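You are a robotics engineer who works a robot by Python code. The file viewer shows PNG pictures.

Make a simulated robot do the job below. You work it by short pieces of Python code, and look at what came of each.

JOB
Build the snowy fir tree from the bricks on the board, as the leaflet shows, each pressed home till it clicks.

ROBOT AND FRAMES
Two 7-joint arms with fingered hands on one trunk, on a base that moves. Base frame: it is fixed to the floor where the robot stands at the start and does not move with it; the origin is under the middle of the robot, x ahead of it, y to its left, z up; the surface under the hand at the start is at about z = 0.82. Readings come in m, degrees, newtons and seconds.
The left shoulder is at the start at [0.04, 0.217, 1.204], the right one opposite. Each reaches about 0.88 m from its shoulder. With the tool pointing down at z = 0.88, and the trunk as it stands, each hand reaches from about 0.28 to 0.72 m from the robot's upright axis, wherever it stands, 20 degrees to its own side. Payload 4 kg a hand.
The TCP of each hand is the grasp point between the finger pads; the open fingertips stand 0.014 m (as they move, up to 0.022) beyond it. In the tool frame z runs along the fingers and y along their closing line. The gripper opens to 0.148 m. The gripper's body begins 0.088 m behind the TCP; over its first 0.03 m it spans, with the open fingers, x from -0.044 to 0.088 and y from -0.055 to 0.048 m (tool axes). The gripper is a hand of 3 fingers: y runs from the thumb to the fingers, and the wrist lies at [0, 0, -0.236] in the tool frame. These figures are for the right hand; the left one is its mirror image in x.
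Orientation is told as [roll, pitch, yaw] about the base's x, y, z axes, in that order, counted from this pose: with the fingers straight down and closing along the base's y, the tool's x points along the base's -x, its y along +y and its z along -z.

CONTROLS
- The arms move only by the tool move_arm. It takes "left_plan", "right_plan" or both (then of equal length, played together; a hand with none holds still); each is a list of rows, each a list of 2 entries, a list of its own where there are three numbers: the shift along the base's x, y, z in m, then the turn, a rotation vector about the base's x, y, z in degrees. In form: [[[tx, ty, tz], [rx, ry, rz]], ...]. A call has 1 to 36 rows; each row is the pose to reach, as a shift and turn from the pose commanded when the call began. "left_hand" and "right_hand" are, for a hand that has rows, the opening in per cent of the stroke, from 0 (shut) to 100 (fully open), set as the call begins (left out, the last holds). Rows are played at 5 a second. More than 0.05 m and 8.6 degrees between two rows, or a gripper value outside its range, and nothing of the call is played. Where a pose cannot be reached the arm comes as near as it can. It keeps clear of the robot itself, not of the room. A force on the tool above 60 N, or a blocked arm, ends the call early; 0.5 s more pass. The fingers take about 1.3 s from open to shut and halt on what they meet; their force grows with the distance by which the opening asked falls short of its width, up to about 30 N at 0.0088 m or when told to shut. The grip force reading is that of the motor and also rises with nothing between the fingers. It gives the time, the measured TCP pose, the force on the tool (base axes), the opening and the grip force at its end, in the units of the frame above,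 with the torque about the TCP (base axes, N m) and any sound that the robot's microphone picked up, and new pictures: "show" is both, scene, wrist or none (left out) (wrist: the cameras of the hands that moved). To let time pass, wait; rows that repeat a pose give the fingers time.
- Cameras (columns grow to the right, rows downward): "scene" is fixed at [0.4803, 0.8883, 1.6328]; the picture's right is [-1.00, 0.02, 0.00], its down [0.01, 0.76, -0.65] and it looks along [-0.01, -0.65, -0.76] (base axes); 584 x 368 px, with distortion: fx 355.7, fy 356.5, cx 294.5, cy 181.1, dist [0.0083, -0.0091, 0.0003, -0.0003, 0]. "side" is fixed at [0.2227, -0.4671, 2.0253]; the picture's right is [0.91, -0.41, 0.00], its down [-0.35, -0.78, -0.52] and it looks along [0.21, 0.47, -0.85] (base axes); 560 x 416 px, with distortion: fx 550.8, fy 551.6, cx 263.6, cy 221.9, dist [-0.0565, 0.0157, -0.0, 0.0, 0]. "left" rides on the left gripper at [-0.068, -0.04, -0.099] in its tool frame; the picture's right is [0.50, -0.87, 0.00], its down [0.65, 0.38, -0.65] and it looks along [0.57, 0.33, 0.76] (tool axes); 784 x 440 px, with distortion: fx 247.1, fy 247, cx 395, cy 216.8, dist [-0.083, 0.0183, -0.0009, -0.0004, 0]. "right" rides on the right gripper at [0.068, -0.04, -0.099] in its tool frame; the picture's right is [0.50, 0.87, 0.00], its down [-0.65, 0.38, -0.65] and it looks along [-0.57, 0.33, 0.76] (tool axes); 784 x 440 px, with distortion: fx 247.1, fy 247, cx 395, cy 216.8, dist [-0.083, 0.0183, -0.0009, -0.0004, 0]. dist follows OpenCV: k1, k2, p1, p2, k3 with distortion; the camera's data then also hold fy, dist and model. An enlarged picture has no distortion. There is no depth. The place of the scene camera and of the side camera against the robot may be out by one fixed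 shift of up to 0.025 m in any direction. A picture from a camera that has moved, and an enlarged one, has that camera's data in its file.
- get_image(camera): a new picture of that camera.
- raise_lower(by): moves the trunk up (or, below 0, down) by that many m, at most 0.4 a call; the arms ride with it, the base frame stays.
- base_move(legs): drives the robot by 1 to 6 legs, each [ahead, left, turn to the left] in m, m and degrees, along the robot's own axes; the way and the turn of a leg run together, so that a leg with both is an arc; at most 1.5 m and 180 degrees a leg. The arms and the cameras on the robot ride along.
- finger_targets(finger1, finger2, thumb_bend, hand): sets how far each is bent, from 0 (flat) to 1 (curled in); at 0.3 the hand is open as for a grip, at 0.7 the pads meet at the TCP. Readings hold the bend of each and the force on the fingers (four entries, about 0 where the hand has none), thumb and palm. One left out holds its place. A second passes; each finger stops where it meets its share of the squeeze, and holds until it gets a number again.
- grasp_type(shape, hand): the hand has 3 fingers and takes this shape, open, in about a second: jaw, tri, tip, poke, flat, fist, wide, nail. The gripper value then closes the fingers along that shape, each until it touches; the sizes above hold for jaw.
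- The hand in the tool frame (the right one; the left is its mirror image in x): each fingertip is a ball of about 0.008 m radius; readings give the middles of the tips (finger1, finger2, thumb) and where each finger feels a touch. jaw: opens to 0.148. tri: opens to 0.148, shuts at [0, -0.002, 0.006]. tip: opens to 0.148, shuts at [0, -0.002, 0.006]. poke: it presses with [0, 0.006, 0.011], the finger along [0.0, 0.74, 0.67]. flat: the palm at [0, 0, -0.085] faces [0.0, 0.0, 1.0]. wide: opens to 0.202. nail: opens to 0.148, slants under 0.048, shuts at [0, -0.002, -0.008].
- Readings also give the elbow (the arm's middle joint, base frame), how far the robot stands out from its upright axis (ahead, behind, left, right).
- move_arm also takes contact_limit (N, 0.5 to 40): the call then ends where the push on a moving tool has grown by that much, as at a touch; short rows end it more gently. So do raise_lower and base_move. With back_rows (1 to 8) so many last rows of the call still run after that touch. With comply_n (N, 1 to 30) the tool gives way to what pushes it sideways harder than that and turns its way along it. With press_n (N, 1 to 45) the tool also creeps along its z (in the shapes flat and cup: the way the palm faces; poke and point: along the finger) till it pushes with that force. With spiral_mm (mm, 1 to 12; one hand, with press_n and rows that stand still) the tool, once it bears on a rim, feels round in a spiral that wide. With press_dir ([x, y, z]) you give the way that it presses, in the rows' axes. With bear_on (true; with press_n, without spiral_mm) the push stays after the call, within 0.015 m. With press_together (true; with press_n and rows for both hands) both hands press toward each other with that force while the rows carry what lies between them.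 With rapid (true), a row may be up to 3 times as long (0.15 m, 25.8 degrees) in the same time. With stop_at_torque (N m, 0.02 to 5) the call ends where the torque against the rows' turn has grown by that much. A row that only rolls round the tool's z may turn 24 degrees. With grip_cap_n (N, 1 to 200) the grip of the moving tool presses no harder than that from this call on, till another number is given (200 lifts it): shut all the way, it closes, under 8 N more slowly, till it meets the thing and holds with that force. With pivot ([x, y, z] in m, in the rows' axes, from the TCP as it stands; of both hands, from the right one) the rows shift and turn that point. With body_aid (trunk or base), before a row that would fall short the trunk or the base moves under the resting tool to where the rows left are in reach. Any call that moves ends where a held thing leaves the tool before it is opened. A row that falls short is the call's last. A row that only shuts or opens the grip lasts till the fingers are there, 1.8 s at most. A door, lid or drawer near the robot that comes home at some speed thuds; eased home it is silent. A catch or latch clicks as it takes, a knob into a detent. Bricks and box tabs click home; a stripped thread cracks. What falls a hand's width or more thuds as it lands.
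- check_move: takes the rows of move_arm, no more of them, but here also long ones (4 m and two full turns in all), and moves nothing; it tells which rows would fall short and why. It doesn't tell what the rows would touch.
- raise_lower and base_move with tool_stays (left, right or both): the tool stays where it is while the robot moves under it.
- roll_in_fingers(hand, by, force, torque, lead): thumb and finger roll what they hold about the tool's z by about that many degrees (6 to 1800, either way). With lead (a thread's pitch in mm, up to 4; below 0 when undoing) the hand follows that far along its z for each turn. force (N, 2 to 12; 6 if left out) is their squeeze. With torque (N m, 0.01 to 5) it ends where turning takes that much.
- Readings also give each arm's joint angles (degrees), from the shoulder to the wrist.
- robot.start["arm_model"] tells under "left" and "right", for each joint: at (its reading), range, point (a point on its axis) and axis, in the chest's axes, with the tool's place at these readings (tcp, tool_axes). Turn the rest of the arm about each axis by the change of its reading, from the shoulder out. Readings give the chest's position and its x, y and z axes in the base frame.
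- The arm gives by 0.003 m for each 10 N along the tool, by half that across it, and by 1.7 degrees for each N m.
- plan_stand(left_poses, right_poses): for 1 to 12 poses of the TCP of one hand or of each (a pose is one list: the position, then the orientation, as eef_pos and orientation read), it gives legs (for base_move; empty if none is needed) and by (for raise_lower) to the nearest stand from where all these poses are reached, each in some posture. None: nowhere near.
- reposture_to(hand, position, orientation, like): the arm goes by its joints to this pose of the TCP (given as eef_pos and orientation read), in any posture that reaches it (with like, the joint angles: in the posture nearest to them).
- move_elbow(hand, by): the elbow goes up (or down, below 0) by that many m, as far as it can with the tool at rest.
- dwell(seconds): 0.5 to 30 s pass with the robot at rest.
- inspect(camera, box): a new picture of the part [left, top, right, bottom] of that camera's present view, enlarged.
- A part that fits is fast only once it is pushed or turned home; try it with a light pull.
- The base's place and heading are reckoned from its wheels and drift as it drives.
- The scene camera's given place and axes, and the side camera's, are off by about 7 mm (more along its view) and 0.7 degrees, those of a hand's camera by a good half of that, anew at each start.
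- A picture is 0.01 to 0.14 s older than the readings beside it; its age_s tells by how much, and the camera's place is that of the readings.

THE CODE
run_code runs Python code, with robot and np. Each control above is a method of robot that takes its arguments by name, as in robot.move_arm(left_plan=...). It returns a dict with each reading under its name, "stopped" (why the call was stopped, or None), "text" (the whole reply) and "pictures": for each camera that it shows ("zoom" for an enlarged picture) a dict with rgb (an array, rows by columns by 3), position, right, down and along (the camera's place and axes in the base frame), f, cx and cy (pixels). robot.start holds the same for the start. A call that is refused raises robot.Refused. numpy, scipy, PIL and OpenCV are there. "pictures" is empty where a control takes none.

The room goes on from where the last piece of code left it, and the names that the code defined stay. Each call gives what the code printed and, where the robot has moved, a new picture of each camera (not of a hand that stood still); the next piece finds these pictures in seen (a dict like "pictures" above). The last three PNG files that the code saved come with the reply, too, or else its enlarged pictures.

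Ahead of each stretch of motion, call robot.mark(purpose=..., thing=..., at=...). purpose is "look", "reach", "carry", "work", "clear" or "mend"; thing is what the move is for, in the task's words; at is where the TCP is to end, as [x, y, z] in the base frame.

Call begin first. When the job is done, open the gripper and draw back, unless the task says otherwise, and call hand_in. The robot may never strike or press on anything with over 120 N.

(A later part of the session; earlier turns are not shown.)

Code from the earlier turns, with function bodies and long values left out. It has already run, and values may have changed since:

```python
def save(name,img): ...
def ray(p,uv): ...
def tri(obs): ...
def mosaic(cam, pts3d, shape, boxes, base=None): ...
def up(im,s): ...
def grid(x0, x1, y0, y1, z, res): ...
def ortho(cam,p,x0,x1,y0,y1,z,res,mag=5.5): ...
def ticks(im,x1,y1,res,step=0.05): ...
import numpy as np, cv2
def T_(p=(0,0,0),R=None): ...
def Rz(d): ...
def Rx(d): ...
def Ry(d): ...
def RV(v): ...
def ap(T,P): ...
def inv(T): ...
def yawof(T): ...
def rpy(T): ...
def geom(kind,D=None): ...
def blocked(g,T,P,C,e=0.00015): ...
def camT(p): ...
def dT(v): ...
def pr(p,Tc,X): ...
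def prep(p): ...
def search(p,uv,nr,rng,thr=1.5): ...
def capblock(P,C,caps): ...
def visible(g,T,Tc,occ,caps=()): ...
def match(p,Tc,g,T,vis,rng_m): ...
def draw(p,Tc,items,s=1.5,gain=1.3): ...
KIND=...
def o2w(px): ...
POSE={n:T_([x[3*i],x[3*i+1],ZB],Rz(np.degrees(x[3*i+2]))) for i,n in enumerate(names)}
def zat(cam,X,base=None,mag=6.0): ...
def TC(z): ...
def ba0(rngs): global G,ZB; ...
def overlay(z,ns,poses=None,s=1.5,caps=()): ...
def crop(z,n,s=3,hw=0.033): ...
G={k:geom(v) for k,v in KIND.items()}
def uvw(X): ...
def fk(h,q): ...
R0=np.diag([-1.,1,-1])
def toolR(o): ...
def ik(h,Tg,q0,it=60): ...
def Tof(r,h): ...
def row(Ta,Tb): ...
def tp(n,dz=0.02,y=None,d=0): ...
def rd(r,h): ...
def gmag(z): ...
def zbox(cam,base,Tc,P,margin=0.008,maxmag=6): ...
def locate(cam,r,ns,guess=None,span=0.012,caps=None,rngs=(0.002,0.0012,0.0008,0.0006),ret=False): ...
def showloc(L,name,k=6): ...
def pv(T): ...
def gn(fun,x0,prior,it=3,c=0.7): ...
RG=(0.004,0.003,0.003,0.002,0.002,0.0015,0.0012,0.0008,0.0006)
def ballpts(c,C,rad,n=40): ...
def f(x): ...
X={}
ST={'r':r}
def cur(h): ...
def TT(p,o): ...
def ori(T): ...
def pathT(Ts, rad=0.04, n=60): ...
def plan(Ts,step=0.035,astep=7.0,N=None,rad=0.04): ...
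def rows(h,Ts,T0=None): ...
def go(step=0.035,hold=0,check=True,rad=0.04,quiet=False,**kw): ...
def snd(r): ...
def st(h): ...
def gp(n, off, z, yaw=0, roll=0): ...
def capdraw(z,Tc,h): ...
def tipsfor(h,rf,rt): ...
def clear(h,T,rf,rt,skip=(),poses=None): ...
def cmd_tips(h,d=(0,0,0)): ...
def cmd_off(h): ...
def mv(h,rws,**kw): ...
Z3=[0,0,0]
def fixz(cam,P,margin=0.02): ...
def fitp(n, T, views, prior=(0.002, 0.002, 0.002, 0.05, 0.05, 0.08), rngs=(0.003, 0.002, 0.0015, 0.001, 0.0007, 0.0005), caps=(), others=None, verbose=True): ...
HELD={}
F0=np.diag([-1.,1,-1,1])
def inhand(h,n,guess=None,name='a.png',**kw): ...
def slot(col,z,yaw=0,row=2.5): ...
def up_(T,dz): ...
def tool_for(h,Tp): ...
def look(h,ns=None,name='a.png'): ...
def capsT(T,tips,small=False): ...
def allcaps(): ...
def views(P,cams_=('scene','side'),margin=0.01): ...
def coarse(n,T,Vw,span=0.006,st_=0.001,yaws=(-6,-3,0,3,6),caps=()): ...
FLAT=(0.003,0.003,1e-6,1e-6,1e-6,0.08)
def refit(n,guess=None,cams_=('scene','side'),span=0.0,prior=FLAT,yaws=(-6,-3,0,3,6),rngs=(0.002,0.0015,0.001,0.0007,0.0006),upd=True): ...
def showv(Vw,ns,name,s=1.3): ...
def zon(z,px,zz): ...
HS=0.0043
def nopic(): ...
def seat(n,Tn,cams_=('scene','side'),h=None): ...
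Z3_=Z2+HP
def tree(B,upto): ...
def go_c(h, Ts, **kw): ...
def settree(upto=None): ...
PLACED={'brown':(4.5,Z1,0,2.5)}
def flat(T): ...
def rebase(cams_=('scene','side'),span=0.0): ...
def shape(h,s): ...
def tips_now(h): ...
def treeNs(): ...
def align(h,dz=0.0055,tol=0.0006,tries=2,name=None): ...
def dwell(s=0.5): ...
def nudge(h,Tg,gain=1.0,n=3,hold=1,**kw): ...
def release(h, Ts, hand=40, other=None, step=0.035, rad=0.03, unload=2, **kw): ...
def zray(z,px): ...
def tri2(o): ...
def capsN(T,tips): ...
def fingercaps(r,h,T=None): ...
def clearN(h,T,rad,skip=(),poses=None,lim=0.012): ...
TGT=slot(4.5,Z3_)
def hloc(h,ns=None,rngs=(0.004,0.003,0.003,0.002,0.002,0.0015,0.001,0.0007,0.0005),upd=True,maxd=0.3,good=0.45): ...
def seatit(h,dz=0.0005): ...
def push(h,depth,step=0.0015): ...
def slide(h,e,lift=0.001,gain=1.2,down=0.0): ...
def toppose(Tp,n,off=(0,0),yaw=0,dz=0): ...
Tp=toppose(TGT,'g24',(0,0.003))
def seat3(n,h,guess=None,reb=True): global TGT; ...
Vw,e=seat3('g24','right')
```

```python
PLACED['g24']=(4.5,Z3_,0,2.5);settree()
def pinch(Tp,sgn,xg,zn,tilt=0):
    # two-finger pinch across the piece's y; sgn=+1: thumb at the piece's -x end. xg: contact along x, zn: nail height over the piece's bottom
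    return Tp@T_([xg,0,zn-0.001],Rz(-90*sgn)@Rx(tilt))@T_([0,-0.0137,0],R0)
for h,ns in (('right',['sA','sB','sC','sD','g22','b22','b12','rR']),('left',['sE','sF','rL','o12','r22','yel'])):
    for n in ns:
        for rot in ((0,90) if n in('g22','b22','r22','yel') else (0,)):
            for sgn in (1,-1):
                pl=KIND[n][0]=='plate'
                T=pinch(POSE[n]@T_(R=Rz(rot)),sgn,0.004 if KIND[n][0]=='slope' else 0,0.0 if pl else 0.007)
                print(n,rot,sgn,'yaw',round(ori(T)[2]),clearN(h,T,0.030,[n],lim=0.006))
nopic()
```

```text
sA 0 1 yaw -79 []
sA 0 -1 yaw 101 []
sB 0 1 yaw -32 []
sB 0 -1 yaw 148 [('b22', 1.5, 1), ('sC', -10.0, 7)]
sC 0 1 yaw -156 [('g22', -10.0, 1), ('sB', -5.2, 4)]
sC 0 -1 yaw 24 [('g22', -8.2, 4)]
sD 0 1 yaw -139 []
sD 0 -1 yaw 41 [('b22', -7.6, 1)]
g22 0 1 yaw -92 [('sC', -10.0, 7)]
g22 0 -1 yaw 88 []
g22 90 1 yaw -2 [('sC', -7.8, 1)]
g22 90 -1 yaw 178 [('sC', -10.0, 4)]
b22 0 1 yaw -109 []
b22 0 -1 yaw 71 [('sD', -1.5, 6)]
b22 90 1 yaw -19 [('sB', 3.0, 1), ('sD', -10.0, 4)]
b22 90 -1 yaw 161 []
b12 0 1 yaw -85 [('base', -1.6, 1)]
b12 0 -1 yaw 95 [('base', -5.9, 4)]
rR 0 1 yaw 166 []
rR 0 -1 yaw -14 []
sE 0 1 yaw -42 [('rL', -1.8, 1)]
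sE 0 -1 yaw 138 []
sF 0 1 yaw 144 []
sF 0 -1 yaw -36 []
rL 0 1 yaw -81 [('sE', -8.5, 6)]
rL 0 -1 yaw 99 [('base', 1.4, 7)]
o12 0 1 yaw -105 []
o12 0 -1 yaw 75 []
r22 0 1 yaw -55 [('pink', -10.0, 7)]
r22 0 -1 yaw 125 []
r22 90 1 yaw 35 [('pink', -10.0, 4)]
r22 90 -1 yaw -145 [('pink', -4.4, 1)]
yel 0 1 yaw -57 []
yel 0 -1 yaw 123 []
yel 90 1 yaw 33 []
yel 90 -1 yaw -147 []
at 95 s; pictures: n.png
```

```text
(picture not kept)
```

```python
Tg=pinch(POSE['sB'],1,0.004,0.005);print(clearN('right',Tg,0.031,['sB']))
robot.mark(purpose='reach',thing='green slope',at=Tg[:3,3].tolist())
Th=up_(Tg,0.027);w1=up_(cur('right'),0.025);w2=up_(Th,0.025)
r=release('right',[w1,w2,Th],hand=31,unload=1)
rebase();refit('sB');refit('b12');hloc('right');print(pv(inv(Th)@cur('right')));nopic()
```

```text
[]
right t 99.4 map [ 0.6042 -0.0864  0.8626] [ -0.12   0.42 -32.3 ] F [-0.2, 0.3, 1.1] M [0.0, -0.01, -0.02] w 0.049 gf 0.1 stop None
  bend [0.61, 0.61, 0.5] tips [[27.2, 15.8, -7.6], [-27.9, 16.0, -7.9], [0.1, -31.1, -6.4]] ff [0.0, 0.0, 0.1, 0.0, 0.0, 0.0] q [68.0, 59.0, -78.0, 101.0, -134.0, 103.0, 146.0]
base fit res 0.16 n 2001 d [ 0.  -0.1 -0. ] [ 0. -0. -0.] sd [0.05 0.05 0.  ]
    [0.5416 0.3145 0.8324] [ 0.   -0.   17.33]
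sB fit res 0.22 n 201 d [-0.   0.1  0. ] [-0.  0. -0.] sd [0.22 0.2  0.  ]
    [ 0.6087 -0.0795  0.8324] [-0.    0.   57.66]
b12 fit res 0.17 n 278 d [ 0.1 -0.1  0. ] [ 0. -0. -0.] sd [0.12 0.16 0.  ]
    [0.585  0.2257 0.8324] [ 0.   -0.    5.29]
right loc ['g22', 'b22', 'sA', 'sB', 'sC', 'sD'] res 0.4 n 1119 corr [-1.1 -2.   2. ] -> [ 0.6031 -0.0883  0.8646] [-0.18, 0.38, -32.27]
([0.1, -0.8, -1.2], [0.18, 0.38, -0.06])
at 99 s; pictures: scene, right, side, n.png
```

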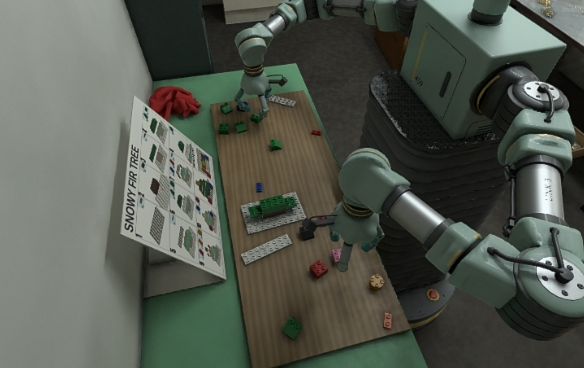

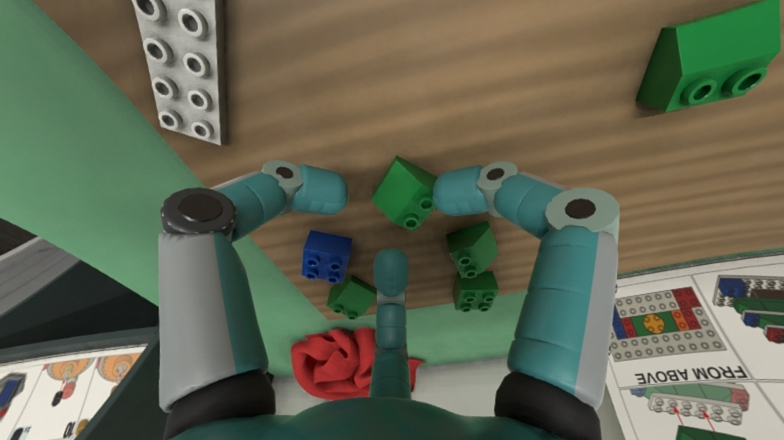

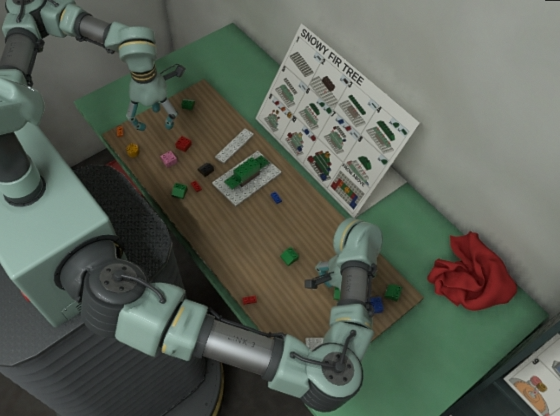

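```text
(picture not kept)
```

```python
r=go(right=[Tg],step=0.012,quiet=True);hloc('right');print(pv(inv(Tg)@cur('right')))
r=mv('right',[(Z3,Z3)]*3,hand=20,grip_cap_n=6)
hloc('right',[m for m in POSE if m!='sB']);inhand('right','sB',rngs=RG);
```

```text
right loc ['g22', 'b22', 'sB', 'sC', 'sD'] res 0.46 n 809 corr [ 1.2  1.6 -1.3] -> [ 0.6044 -0.0879  0.8366] [-0.32, -0.38, -32.72]
([-0.7, 0.3, -0.3], [0.33, -0.37, 0.39])
right t 103.3 map [ 0.6044 -0.0877  0.8371] [ -0.22  -0.28 -32.72] F [0.5, 0.7, 2.9] M [-0.01, -0.03, 0.01] w 0.0301 gf 0.0 stop None
  bend [0.66, 0.65, 0.56] tips [[22.1, 12.2, -8.1], [-21.3, 12.1, -7.5], [0.2, -22.0, -8.3]] ff [0.0, 0.0, 0.0, 0.1, 0.1, 0.0] q [65.0, 58.0, -78.0, 100.0, -136.0, 100.0, 148.0]
right loc ['g22', 'b22', 'sC', 'sD'] res 0.42 n 623 corr [-0.   0.1  0.4] -> [ 0.6043 -0.0875  0.8375] [-0.29, -0.37, -32.71]
sB fit res 0.39 n 158 d [-0.6 -0.4  0.3] [0.  0.1 0.3] sd [0.14 0.25 0.27]
  in tool (yaw-0 axes) ([-0.3, 8.5, -4.8], [0.49, 0.12, 90.72])  map [ 0.6087 -0.0803  0.8327] [2.0e-02 6.0e-02 5.8e+01]
at 103 s; pictures: scene, right, side, a.png
```

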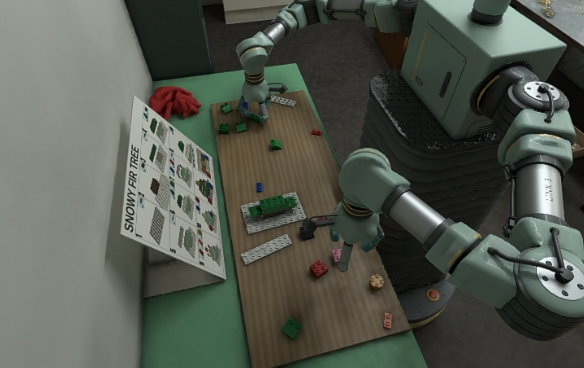

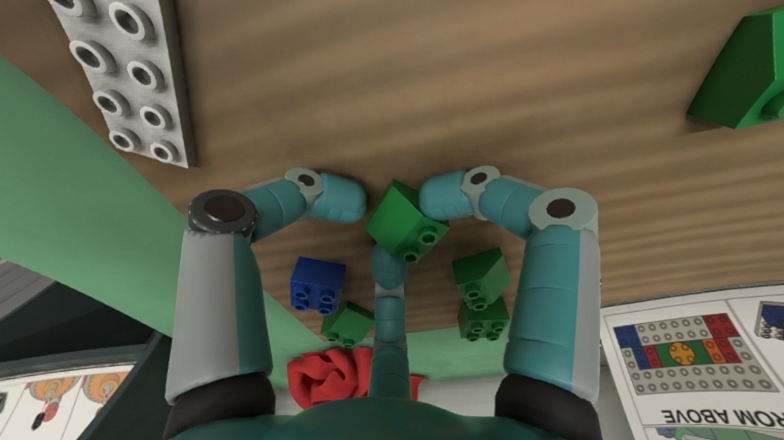

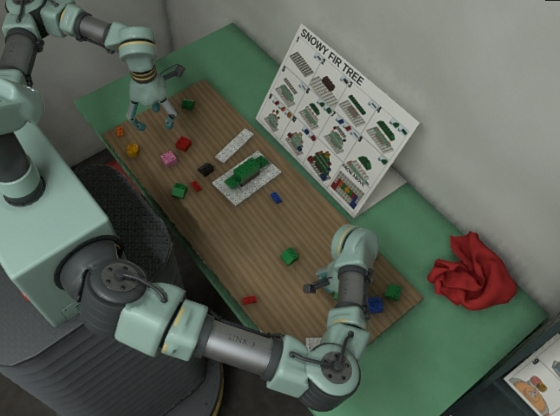

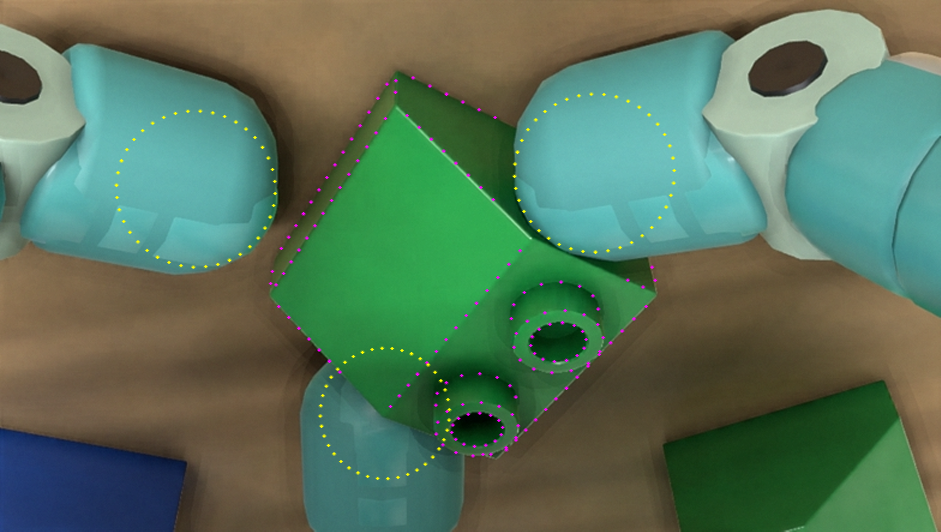

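```python
TGT=slot(7.5,Z3_,180)
robot.mark(purpose='carry',thing='green slope',at=tool_for('right',TGT)[:3,3].tolist())
r=mv('right',[([0,0,d],Z3) for d in (0.004,0.011,0.019,0.028)])
hloc('right',[m for m in POSE if m!='sB']);inhand('right','sB',rngs=RG,prior=(0.002,0.002,0.002,0.1,0.15,0.1));
```

```text
right t 104.6 map [ 0.6039 -0.0863  0.8658] [ -0.49  -0.47 -32.71] F [0.8, 0.0, 0.5] M [-0.02, -0.01, -0.01] w 0.03 gf 0.0 stop None
  bend [0.66, 0.66, 0.56] tips [[21.1, 11.7, -7.1], [-21.5, 12.2, -7.2], [0.2, -23.6, -7.9]] ff [2.4, 2.4, 0.0, 0.0, 0.1, 0.1] q [68.0, 59.0, -78.0, 101.0, -135.0, 104.0, 147.0]
  >> right_touch [[0.0154, 0.0125, 0.0002], [-0.0157, 0.0132, -0.0001], None]
right loc ['g22', 'b22', 'sA', 'sC', 'sD'] res 0.4 n 933 corr [ 0.1 -1.1 -0.9] -> [ 0.6041 -0.0874  0.8649] [-0.35, -0.36, -32.69]
sB fit res 1.52 n 69 d [-3.2  4.1  4.7] [-3.6  8.4  0.2] sd [0.21 0.41 0.48]
  in tool (yaw-0 axes) ([-3.7, 3.9, 0.1], [-8.94, 3.87, 90.71])  map [ 0.603  -0.0822  0.8649] [-3.54  8.51 57.94]
at 105 s; pictures: scene, right, side, a.png
```

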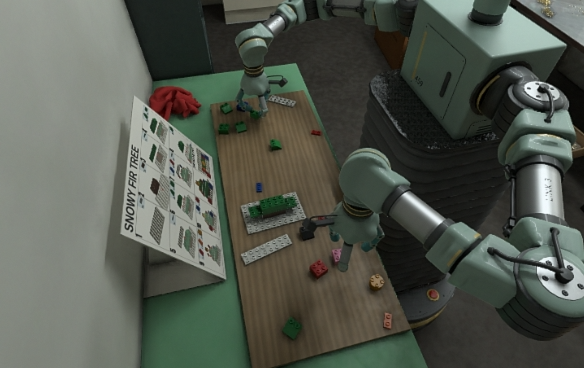

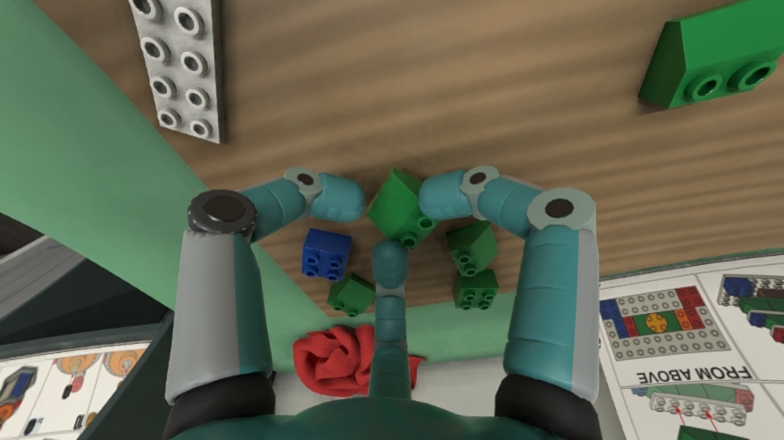

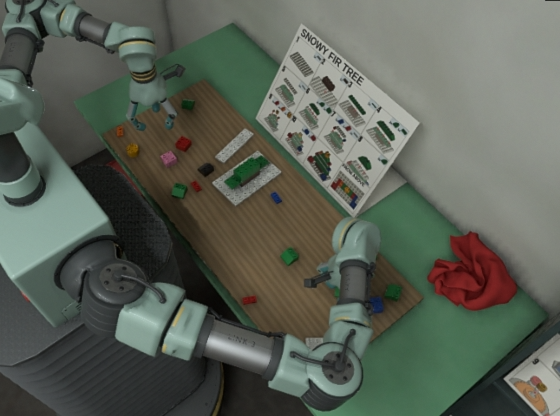

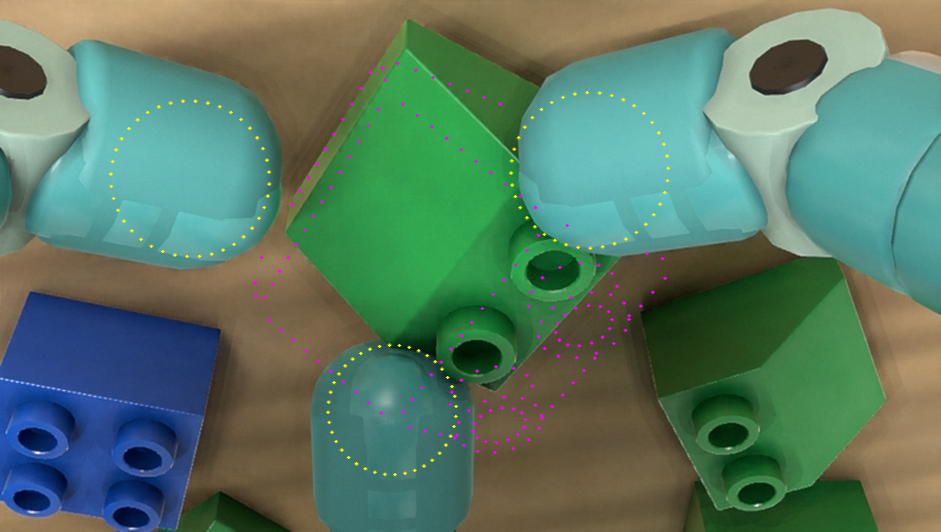

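```python
def ograd(z):
    if 'ox' not in z:
        im=cv2.GaussianBlur(prep(z),(0,0),1.0);gx=cv2.Sobel(im,-1,1,0)/8;gy=cv2.Sobel(im,-1,0,1)/8
        a=(gx*gx).sum(2);b=(gy*gy).sum(2);c=(gx*gy).sum(2);m=np.sqrt(a+b)+1e-6;k=np.clip(m/2.0,0,1)**2/m**2
        z['ox']=cv2.GaussianBlur(np.dstack([(a-b)*k,2*c*k]).astype(np.float32),(0,0),z.get('blur',3.0))
    return z['ox']
def oscore(z,Tc,P,Tn):
    u=pr(z,Tc,P);t=pr(z,Tc,P+1e-4*Tn)-u;t/=np.linalg.norm(t,axis=1,keepdims=True)+1e-12;u=u.astype(np.float32)
    o=cv2.remap(ograd(z),u[:,:1],u[:,1:],cv2.INTER_LINEAR)[:,0]
    return (o[:,0]*(t[:,1]**2-t[:,0]**2)-o[:,1]*2*t[:,0]*t[:,1]).sum()
def inhand(h,n,guess=None,name='a.png',wide=False,prior=(0.002,0.002,0.002,0.1,0.1,0.1),fixed=False,**kw):
    T=cur(h);Tc=T@X[h];Tg=guess if guess is not None else (T@HELD[h][1] if h in HELD else POSE[n])
    base=robot.get_image(camera=h)['pictures'][h];P=ap(Tg,G[n]['P'])
    z=zbox(h,base,Tc,np.vstack([P,P-[0,0,0.008]]) if wide else P,0.007);caps=fingercaps(ST['r'],h)
    starts=[Tg]
    if wide:
        v=visible(G[n],Tg,Tc,[],caps);cand=[];c=ap(Tg,[0,0,G[n]['h']/2])
        for a in np.arange(-16,17,4):
            Ra=T_(c)@T_(R=RV(T[:3,0]*np.radians(a)))@T_(-c)@Tg;P=ap(Ra,G[n]['P'][v]);Tn=G[n]['Tn'][v]@Ra[:3,:3].T
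            for dz in np.arange(-0.003,0.0141,0.001):
                for dy in np.arange(-0.004,0.0041,0.001):
                    for dx in (-0.001,0,0.001):
                        d=T[:3,:3]@[dx,dy,dz];cand.append((oscore(z,Tc,P+d,Tn),T_(d)@Ra))
        cand.sort(key=lambda q:-q[0]);starts=[q[1] for q in cand[:4]];kw['rngs']=(0.0015,0.001,0.0007,0.0005)
    best=None
    for Ts in starts:
        Tp=fitp(n,Ts,[(z,Tc)],caps=caps,prior=prior,verbose=False,**kw);v=visible(G[n],Tp,Tc,[],caps)
        m=match(z,Tc,G[n],Tp,v,0.0005);res=abs(((pr(z,Tc,ap(Tp,G[n]['P'][m['idx']]))-m['q'])*m['nr']).sum(1)) if m else np.array([9.])
        sc=(res<0.8).sum()
        if best is None or sc>best[0]: best=(sc,Tp,v,res)
    sc,Tp,v,res=best
    if not wide and (np.median(res)>0.6 or sc<0.35*v.sum()): return inhand(h,n,Tg,name,True,prior)
    if fixed:
        Tp=fitp(n,Tp,[(z,Tc)]+views(ap(Tp,G[n]['P']),('scene','side'),0.006),caps=allcaps(),prior=prior,verbose=False,rngs=(0.001,0.0007,0.0005))
    POSE[n]=Tp;HELD[h]=(n,inv(T)@Tp);Q=F0@HELD[h][1]
    print('  held',n,'res',np.median(res).round(2),'inl',sc,'/',v.sum(),'tool',(Q[:3,3]*1e3).round(1),rpy(Q).round(1),'map',Tp[:3,3].round(4),rpy(Tp).round(1))
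    im=draw(z,Tc,[(ap(Tp,G[n]['P'][v]),(255,0,255))],1.0,1.5)
    if name: save(name,im)
    return im
inhand('right','sB',guess=cur('right')@F0@T_([-0.0003,0.0085,-0.0048],Rz(90.7)),wide=True);
```

```text
held sB res 0.25 inl 111 / 131 tool [ -0.4   8.6 -15.3] [ 0.5 -1.6 90.3] map [ 0.6084 -0.08    0.8495] [ 0.1 -1.3 57.6]
at 105 s; pictures: a.png
```

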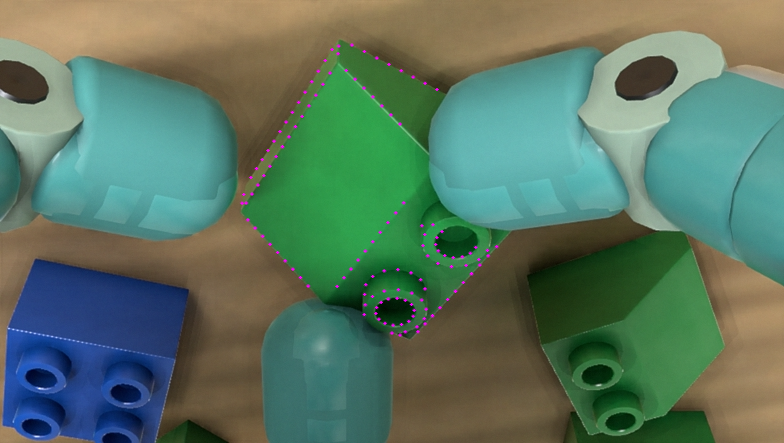

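```python
r=dwell(0.5);st('right');snd(r);inhand('right','sB',name=None);nopic()
```

```text
right t 105.1 map [ 0.6042 -0.0875  0.865 ] [ -0.35  -0.36 -32.69] F [0.2, -0.4, -0.6] M [0.01, -0.02, -0.01] w 0.0298 gf 0.1 stop None
  bend [0.66, 0.65, 0.56] tips [[21.1, 11.7, -7.1], [-20.7, 11.6, -6.9], [0.2, -23.6, -7.9]] ff [3.9, 3.8, 0.0, 0.0, 0.0, 0.0] q [68.0, 59.0, -78.0, 101.0, -135.0, 104.0, 147.0]
  >> right_touch [[0.0165, 0.0132, 0.0004], [-0.0156, 0.0125, 0.0003], None]
  held sB res 0.26 inl 108 / 130 tool [ -0.2   8.7 -15.5] [ 0.2 -1.9 90.3] map [ 0.6087 -0.0802  0.8495] [-0.2 -1.6 57.6]
at 105 s; pictures: scene, side, n.png
```

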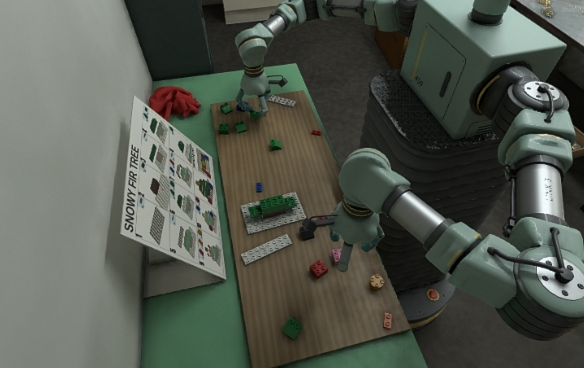

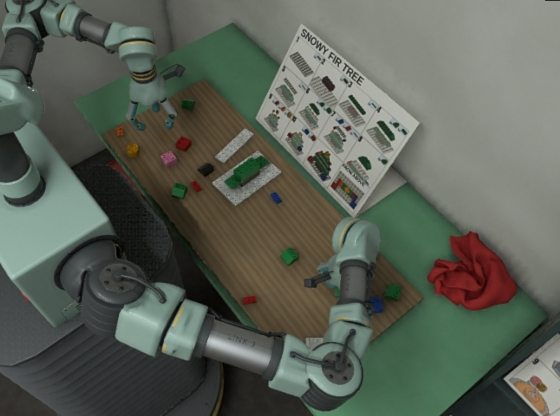

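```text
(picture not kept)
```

```python
def off(T,x=0,y=0,z=0): return T@T_([x,y,z])
def yawmid(Ta,Tb,p,frac,turn):
    # pose at p whose yaw is frac of the way along a turn (degrees)
    return T_(p,Rz(turn*frac)@Ta[:3,:3])
Th=tool_for('right',off(TGT,-0.004,0,0.010));print(ori(Th),clearN('right',tool_for('right',TGT),0.030,['sB']))
T0=cur('right');zc=Th[2,3]+0.03
w1=yawmid(T0,Th,[T0[0,3],T0[1,3]+0.01,zc],0.1,139)
w2=up_(Th,0.028)
r=go(right=[w1,w2,Th],rad=0.03,hold=1)
L,e=look('right',treeNs())
```

```text
[ -1.92  -0.17 107.04] [('g24', 5.8, 0)]
right t 111.7 map [0.5987 0.3297 0.8869] [-1.5100e+00 -6.0000e-02  1.0741e+02] F [0.1, 0.4, -0.6] M [-0.05, 0.0, -0.02] w 0.03 gf 0.0 stop None
  bend [0.66, 0.66, 0.56] tips [[21.7, 10.8, -7.9], [-20.7, 11.6, -6.9], [0.2, -23.6, -7.9]] ff [19.0, 19.0, 0.0, 0.0, 0.0, 0.0] q [85.0, -2.0, -98.0, 59.0, -120.0, 96.0, 30.0]
  err ([-0.3, -2.9, -3.2], [-0.22, 0.36, 0.37])
  >> right_touch [[0.0164, 0.0128, -0.0001], [-0.0156, 0.0143, -0.0002], None]
right loc ['base', 'g28', 'g24'] res 0.32 n 649 corr [1.1 2.7 1.1] -> [0.5998 0.3323 0.8879] [-1.48, -0.1, 107.38]
  held sB res 0.22 inl 118 / 130 tool [ -0.4   8.6 -14.9] [ 1.1 -1.9 90.8] map [0.592  0.3295 0.8728] [   1.    -0.5 -161.8]
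  vs target ([-4.6, 0.7, 8.4], [0.99, -0.45, 0.89])
at 112 s; pictures: scene, right, side, a.png
```

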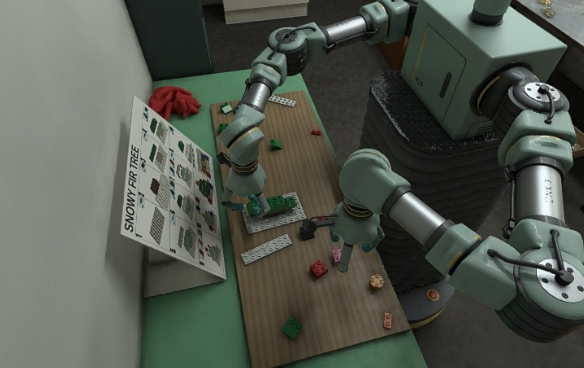

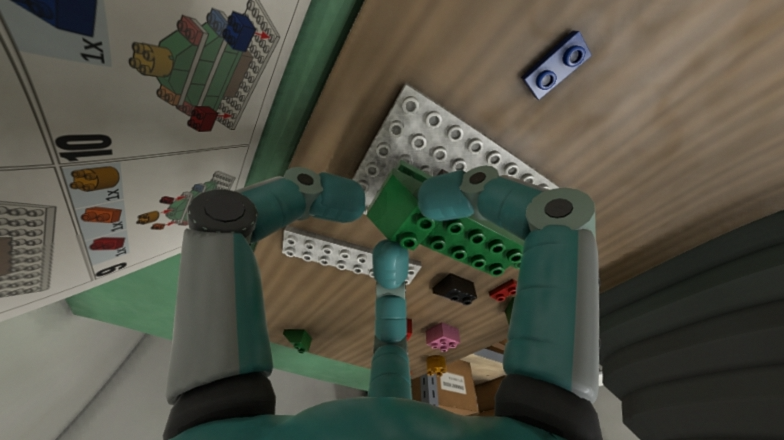

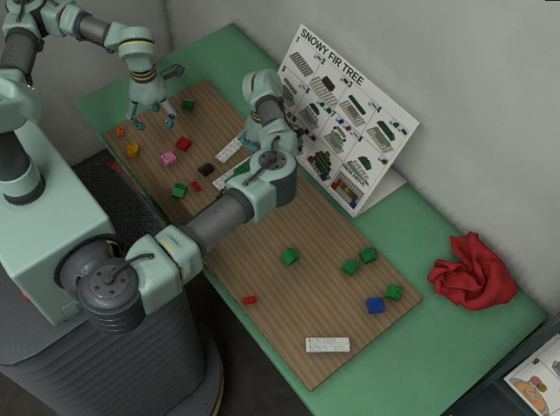

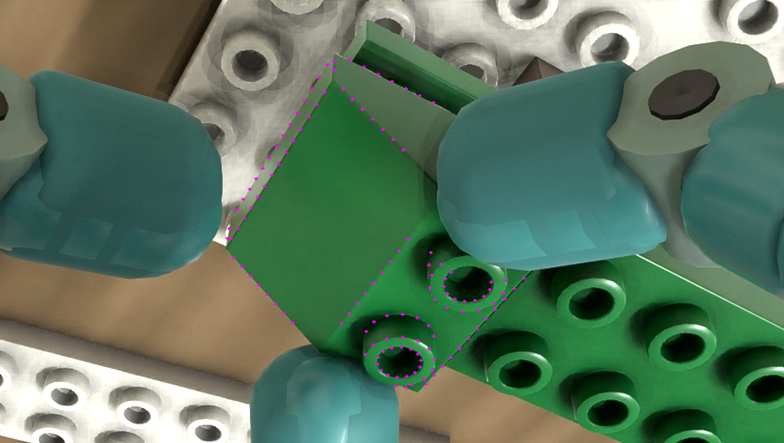

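```python
robot.mark(purpose='work',thing='green slope',at=tool_for('right',TGT)[:3,3].tolist())
r=nudge('right',tool_for('right',off(TGT,-0.0004,0,0.0058)),1.0,n=3,hold=0)
L,e=look('right',treeNs(),name=None)
if np.hypot(e[0,3],e[1,3])<0.0016:
    e=seatit('right',0.0015)
nopic()
```

```text
nudge [-4.2 -1.  -2.6] [ 1.08 -0.14 -0.89] F [0.9, 0.1, -0.7] ff [21.2, 21.4, 0.0, 0.0, 0.1, 0.0] None None
right loc ['base', 'g28', 'g24'] res 0.35 n 694 corr [-0.4 -1.2 -1.2] -> [0.5961 0.3317 0.8855] [-1.65, -0.84, 106.39]
  held sB res 0.26 inl 119 / 127 tool [ -0.4   8.6 -14.8] [-0.  -1.8 90. ] map [0.5884 0.3292 0.8705] [  -0.9   -0.2 -163.6]
  vs target ([-1.0, -0.1, 6.1], [-0.89, -0.19, -0.92])
nudge [-1.1 -0.  -4.6] [-0.79 -0.44  0.92] F [1.4, -1.0, 1.8] ff [24.7, 23.7, 0.0, 0.0, 0.0, 0.0] None None
right loc ['base', 'g28', 'g24'] res 0.38 n 705 corr [ 1.   0.2 -0.2] -> [0.5947 0.3313 0.8827] [-1.91, -0.19, 107.31]
  held sB res 0.27 inl 128 / 134 tool [ -0.5   8.2 -14.5] [-0.1 -0.7 90.1] map [0.5875 0.3286 0.8679] [  -0.3    1.2 -162.6]
  vs target ([-0.0, 0.2, 3.6], [-0.31, 1.2, 0.06])
at 114 s; pictures: scene, right, side, n.png
```

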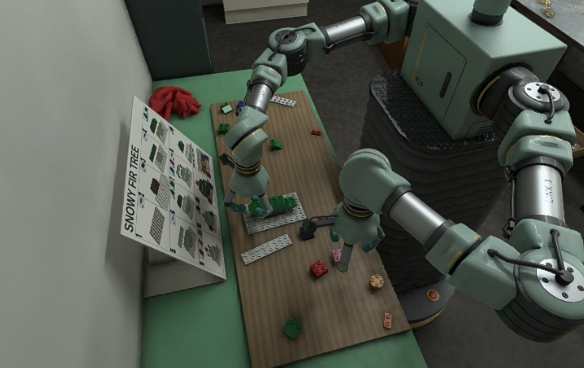

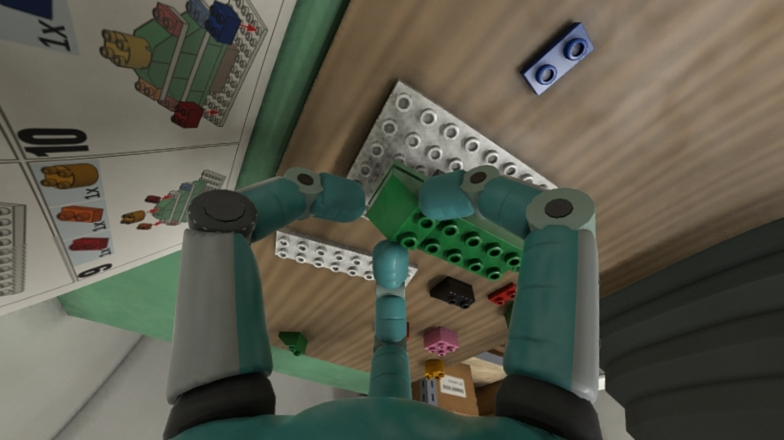

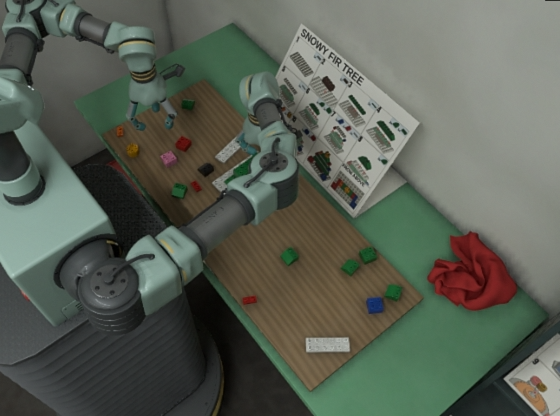

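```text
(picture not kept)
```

```python
hd=push('right',0.0075)
L,e=look('right',treeNs())
```

```text
right t 115.4 map [0.5963 0.3319 0.8797] [ -1.81  -0.19 107.31] F [-0.5, -1.6, 10.9] M [-0.06, 0.14, 0.02] w 0.0304 gf 0.1 stop None
  bend [0.66, 0.66, 0.56] tips [[21.7, 12.4, -7.7], [-21.7, 11.7, -7.1], [0.2, -23.6, -7.9]] ff [31.4, 30.3, 0.0, 0.0, 0.0, 0.0] q [85.0, -1.0, -98.0, 61.0, -121.0, 95.0, 31.0]
  >> right_touch [[0.0158, 0.0128, 0.0002], [-0.0156, 0.0129, -0.0012], None]
right loc ['base', 'g28', 'g24'] res 0.32 n 657 corr [-1.6 -0.6  1.4] -> [0.5947 0.3313 0.8811] [-1.83, -0.22, 107.39]
  held sB res 0.29 inl 125 / 134 tool [ -0.5   8.1 -13.9] [-0.3 -0.4 90.1] map [0.5876 0.3286 0.8669] [  -0.5    1.4 -162.6]
  vs target ([-0.1, 0.2, 2.5], [-0.51, 1.4, 0.11])
at 115 s; pictures: scene, side, a.png
```

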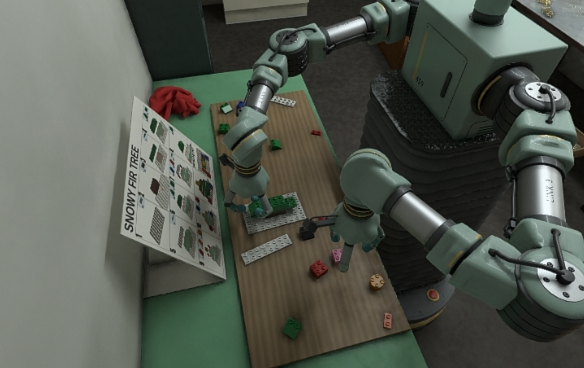

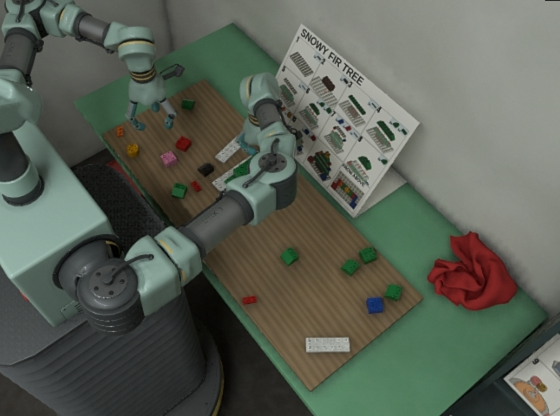

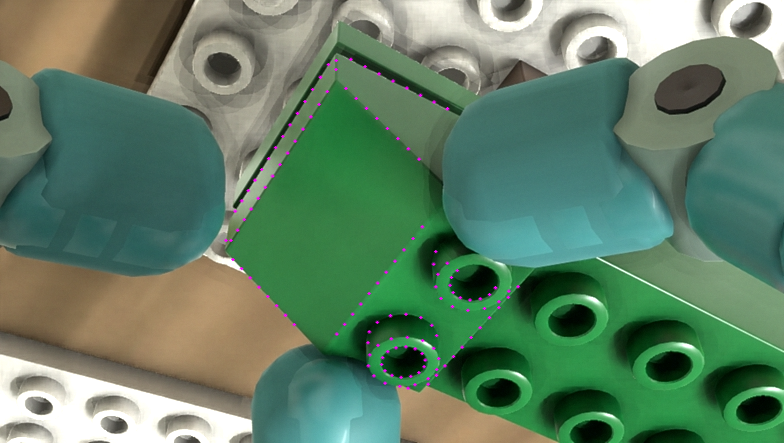

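```python
hd=push('right',0.006)
L,e=look('right',treeNs())
```

```text
right t 116.5 map [0.5951 0.331  0.8787] [ -1.83  -0.22 107.39] F [0.1, -1.8, 20.8] M [-0.09, 0.25, 0.02] w 0.0306 gf 0.1 stop None
  bend [0.66, 0.66, 0.56] tips [[21.7, 12.4, -7.7], [-22.0, 11.1, -8.7], [0.2, -23.6, -7.9]] ff [34.7, 33.3, 0.0, 0.0, 0.0, 0.0] q [84.0, -2.0, -98.0, 60.0, -121.0, 95.0, 31.0]
  >> right_touch [[0.0157, 0.0146, -0.0013], [-0.0168, 0.0128, -0.001], None]
  >> heard click
right loc ['base', 'g28', 'g24'] res 0.36 n 677 corr [-0.1  0.4 -0.2] -> [0.595  0.3315 0.8784] [-1.82, -0.22, 107.35]
  held sB res 0.31 inl 130 / 138 tool [ -0.3   8.5 -13.9] [ 0.2 -2.2 90.1] map [0.5874 0.3288 0.8643] [  -0.    -0.4 -162.5]
  vs target ([0.0, 0.0, -0.0], [-0.05, -0.4, 0.13])
at 116 s; pictures: scene, side, a.png
```

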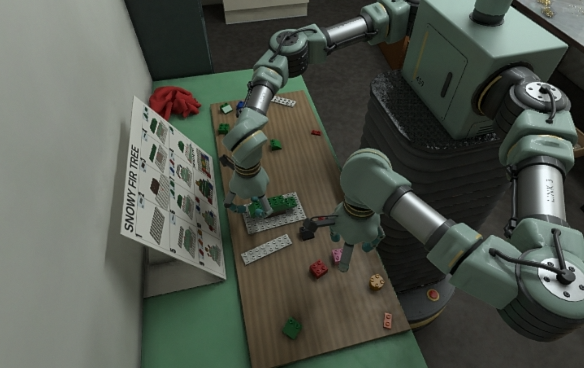

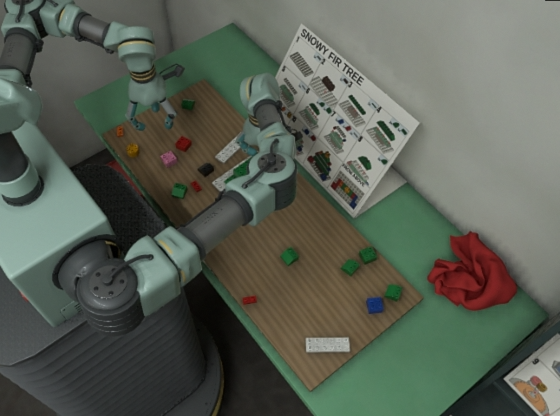

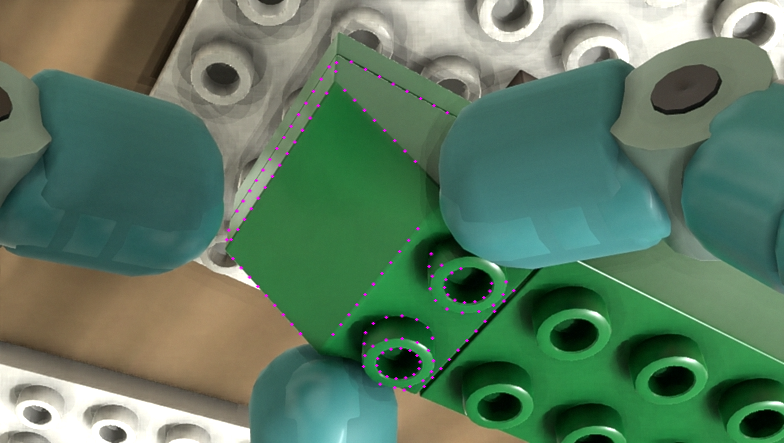

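```python
def letgo(h,hand=31,n=3):
    o=cmd_off(h).mean(0)/1000;HELD.pop(h,None)
    d=np.array([0,0,-o[2]]);r=mv(h,[(d*min(1,0.7+0.3*i),Z3) for i in range(n)],hand=hand);return r
PLACED['sB']=(7.5,Z3_,180,2.5);settree()
robot.mark(purpose='clear',thing='green slope',at=up_(cur('right'),0.04)[:3,3].tolist())
r=letgo('right')
for xg in (0.002,0.004,0.006):
    for zn in (0.005,0.008,0.011):
        for dy in (0,-4):
            print(xg,zn,dy,clearN('left',pinch(POSE['sE']@T_(R=Rz(dy)),1,xg,zn),0.0295,['sE']))
nopic()
```

```text
right t 117.6 map [0.5954 0.3317 0.8773] [ -1.82  -0.22 107.35] F [0.2, 0.0, -0.8] M [0.01, -0.03, 0.0] w 0.0462 gf 0.1 stop None
  bend [0.63, 0.64, 0.51] tips [[21.8, 22.0, -10.1], [-21.9, 16.8, -9.4], [-0.4, -30.8, -7.6]] ff [18.2, 18.1, 0.1, 0.1, 0.1, 0.0] q [84.0, -1.0, -98.0, 61.0, -121.0, 94.0, 32.0]
  >> right_touch [[0.0148, 0.0238, -0.0028], [-0.0164, 0.0197, -0.0034], None]
0.002 0.005 0 [('rL', -1.7, 1)]
0.002 0.005 -4 [('rL', 0.2, 1)]
0.002 0.008 0 [('rL', 0.2, 1)]
0.002 0.008 -4 [('rL', 2.7, 1)]
0.002 0.011 0 [('rL', 2.5, 1)]
0.002 0.011 -4 [('rL', 4.6, 1)]
0.004 0.005 0 [('rL', -3.2, 1)]
0.004 0.005 -4 [('rL', -0.4, 1)]
0.004 0.008 0 [('rL', -1.0, 1)]
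0.004 0.008 -4 [('rL', 1.3, 1)]
0.004 0.011 0 [('rL', 1.5, 1)]
0.004 0.011 -4 [('rL', 3.4, 1)]
0.006 0.005 0 [('rL', -4.4, 1)]
0.006 0.005 -4 [('rL', -1.8, 1)]
0.006 0.008 0 [('rL', -1.9, 1)]
0.006 0.008 -4 [('rL', 0.1, 1)]
0.006 0.011 0 [('rL', 0.9, 1)]
0.006 0.011 -4 [('rL', 2.4, 1)]
at 118 s; pictures: scene, right, side, n.png
```

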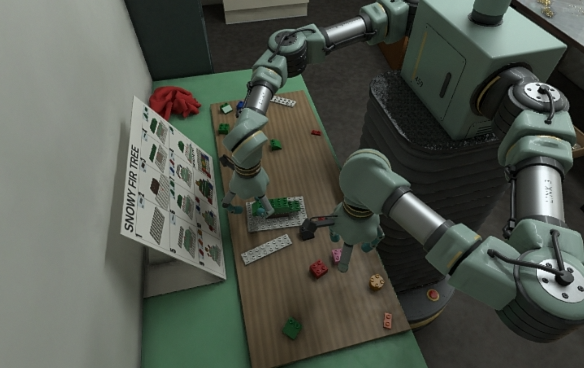

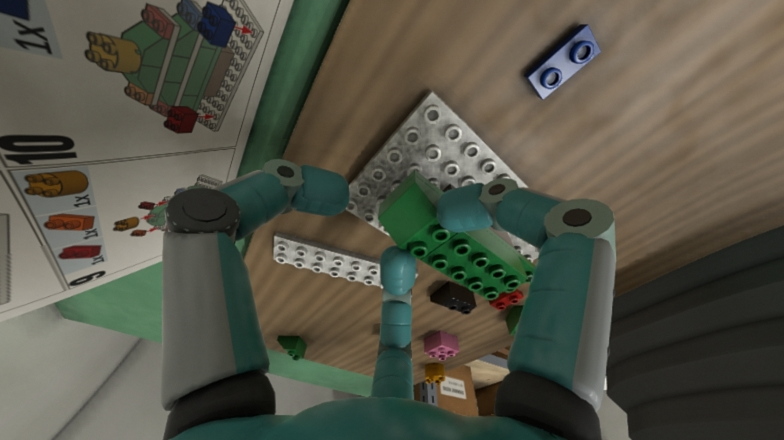

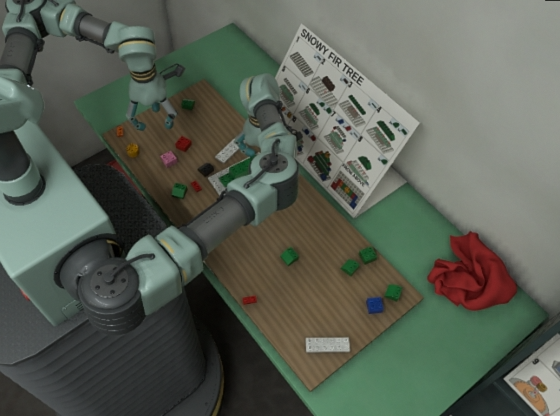

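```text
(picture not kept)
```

```python
r=dwell(0.6);st('right');snd(r)
def findbase(dx=0,dy=0,dyaw=0,span=0.008,yaws=(-4,-2,0,2,4),prior=FLAT):
    B=flat(POSE['base'])@T_([dx,dy,0],Rz(dyaw));POSE['base']=B;settree();caps=allcaps()
    Vw=views(ap(B,G['base']['P']),('scene','side'),0.01+span);best=[]
    vs=[[(m,visible(G[m],POSE[m],Tc,[(G[k],POSE[k]) for k in POSE if k!=m],caps)) for m in treeNs()] for z,Tc in Vw]
    PT=[(np.vstack([ap(inv(B)@POSE[m],G[m]['P'][v&(G[m]['tag']<2)]) for m,v in V]),np.vstack([G[m]['Tn'][v&(G[m]['tag']<2)]@(inv(B)@POSE[m])[:3,:3].T for m,v in V])) for V in vs]
    for z,Tc in Vw: z['blur']=1.5
    for a in yaws:
        for x in np.arange(-span,span+1e-9,0.001):
            for y in np.arange(-span,span+1e-9,0.001):
                T=B@T_([x,y,0],Rz(a));best.append((sum(oscore(z,Tc,ap(T,P),Tn@T[:3,:3].T) for (z,Tc),(P,Tn) in zip(Vw,PT)),T))
    POSE['base']=max(best,key=lambda q:q[0])[1];settree();Vw,_=refit('base',prior=prior,rngs=(0.002,0.002,0.0015,0.001,0.0007,0.0006));settree();return Vw
B0=POSE['base'].copy()
Vw=findbase(-0.006,0.004,-9,span=0.012,yaws=np.arange(-6,7,1.5),prior=(0.003,0.003,0.003,0.05,0.05,0.05));print(pv(inv(B0)@POSE['base']));showv(Vw,treeNs(),'a.png',1.4)
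```

```text
right t 118.2 map [0.5954 0.3317 0.8776] [ -1.82  -0.22 107.35] F [-0.2, 0.3, -0.7] M [-0.01, 0.02, 0.02] w 0.046 gf 0.0 stop None
  bend [0.65, 0.64, 0.51] tips [[21.0, 17.1, -9.5], [-21.9, 16.8, -9.4], [-0.4, -30.8, -7.6]] ff [12.8, 12.8, 0.0, 0.0, 0.0, 0.1] q [84.0, -1.0, -98.0, 61.0, -121.0, 94.0, 32.0]
  >> right_touch [[0.0163, 0.0177, -0.0038], [-0.0164, 0.0185, -0.0035], None]
base fit res 0.77 n 954 d [-0.2 -0.3 -0.2] [-0.4 -0.2  0. ] sd [0.09 0.1  0.16]
    [0.538  0.3066 0.8321] [-0.4  -0.17 14.34]
([-5.8, -6.5, -0.2], [-0.41, -0.16, -3.0])
at 118 s; pictures: scene, side, a.png
```

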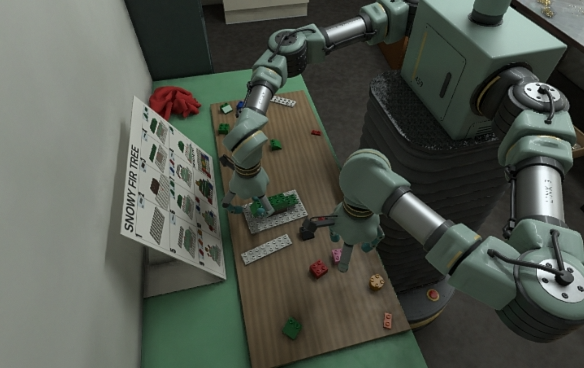

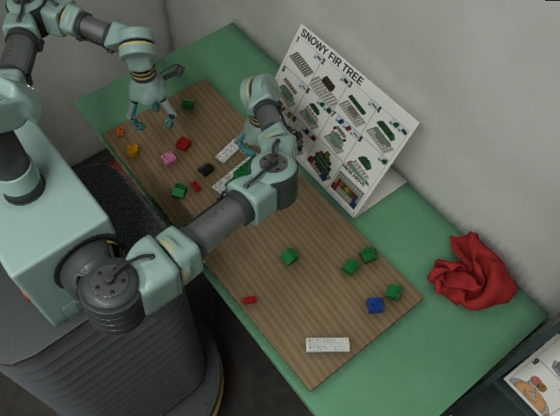

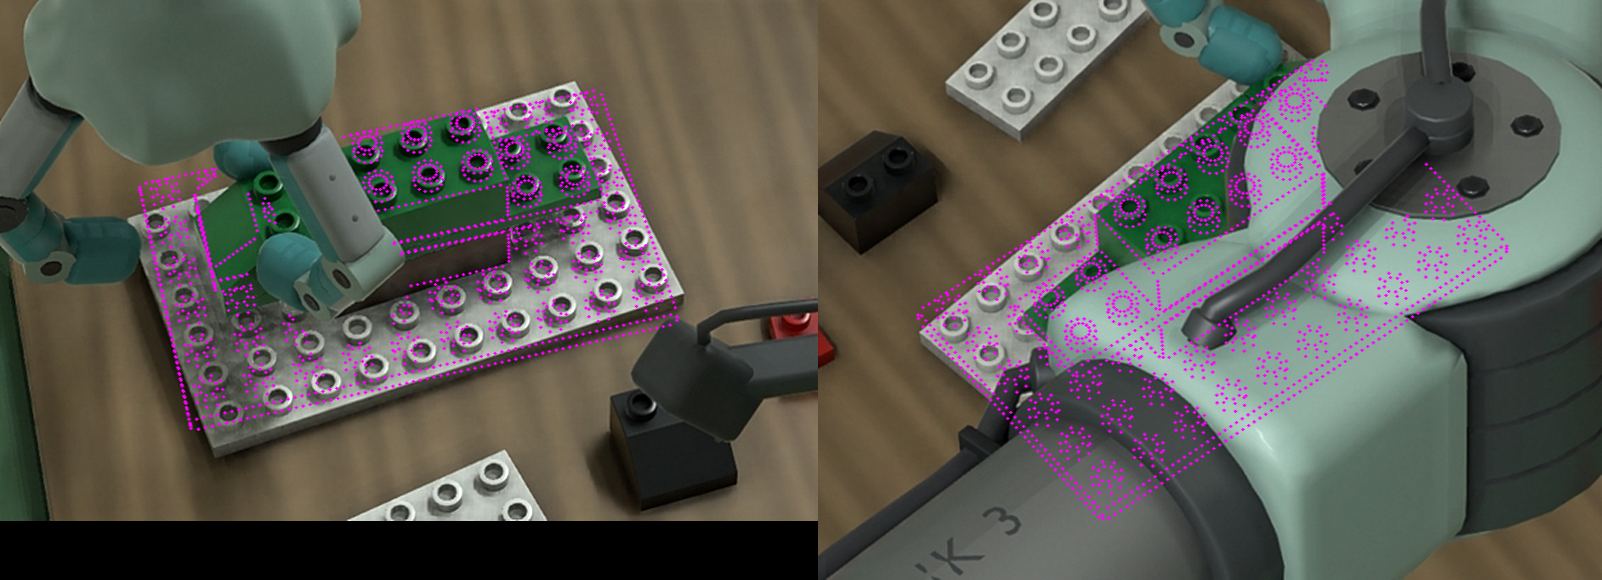

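```python
r=dwell(1.0);st('right');snd(r)
if max(r['right_finger forces'])>0.5:
    r=dwell(1.0);st('right');snd(r)
nopic()
```

```text
right t 119.3 map [0.5953 0.3318 0.8776] [ -1.82  -0.32 107.35] F [0.0, -0.5, 0.4] M [0.03, -0.04, -0.02] w 0.0451 gf 0.1 stop None
  bend [0.66, 0.64, 0.51] tips [[22.8, 13.5, -10.3], [-21.9, 16.8, -9.4], [0.4, -30.1, -7.2]] ff [5.0, 5.0, 0.1, 0.0, 0.0, 0.1] q [84.0, -1.0, -98.0, 61.0, -121.0, 94.0, 32.0]
  >> right_touch [[0.0157, 0.015, -0.002], [-0.0156, 0.0194, -0.0037], None]
right t 120.4 map [0.5954 0.3317 0.8777] [ -1.82  -0.22 107.35] F [-0.1, 0.2, -0.4] M [0.01, -0.02, 0.02] w 0.0471 gf 0.0 stop None
  bend [0.62, 0.63, 0.51] tips [[26.1, 14.7, -8.3], [-25.4, 14.9, -9.1], [0.4, -30.1, -7.2]] ff [0.1, 0.1, 0.0, 0.1, 0.0, 0.0] q [84.0, -1.0, -98.0, 61.0, -121.0, 94.0, 32.0]
at 120 s; pictures: scene, side, n.png
```

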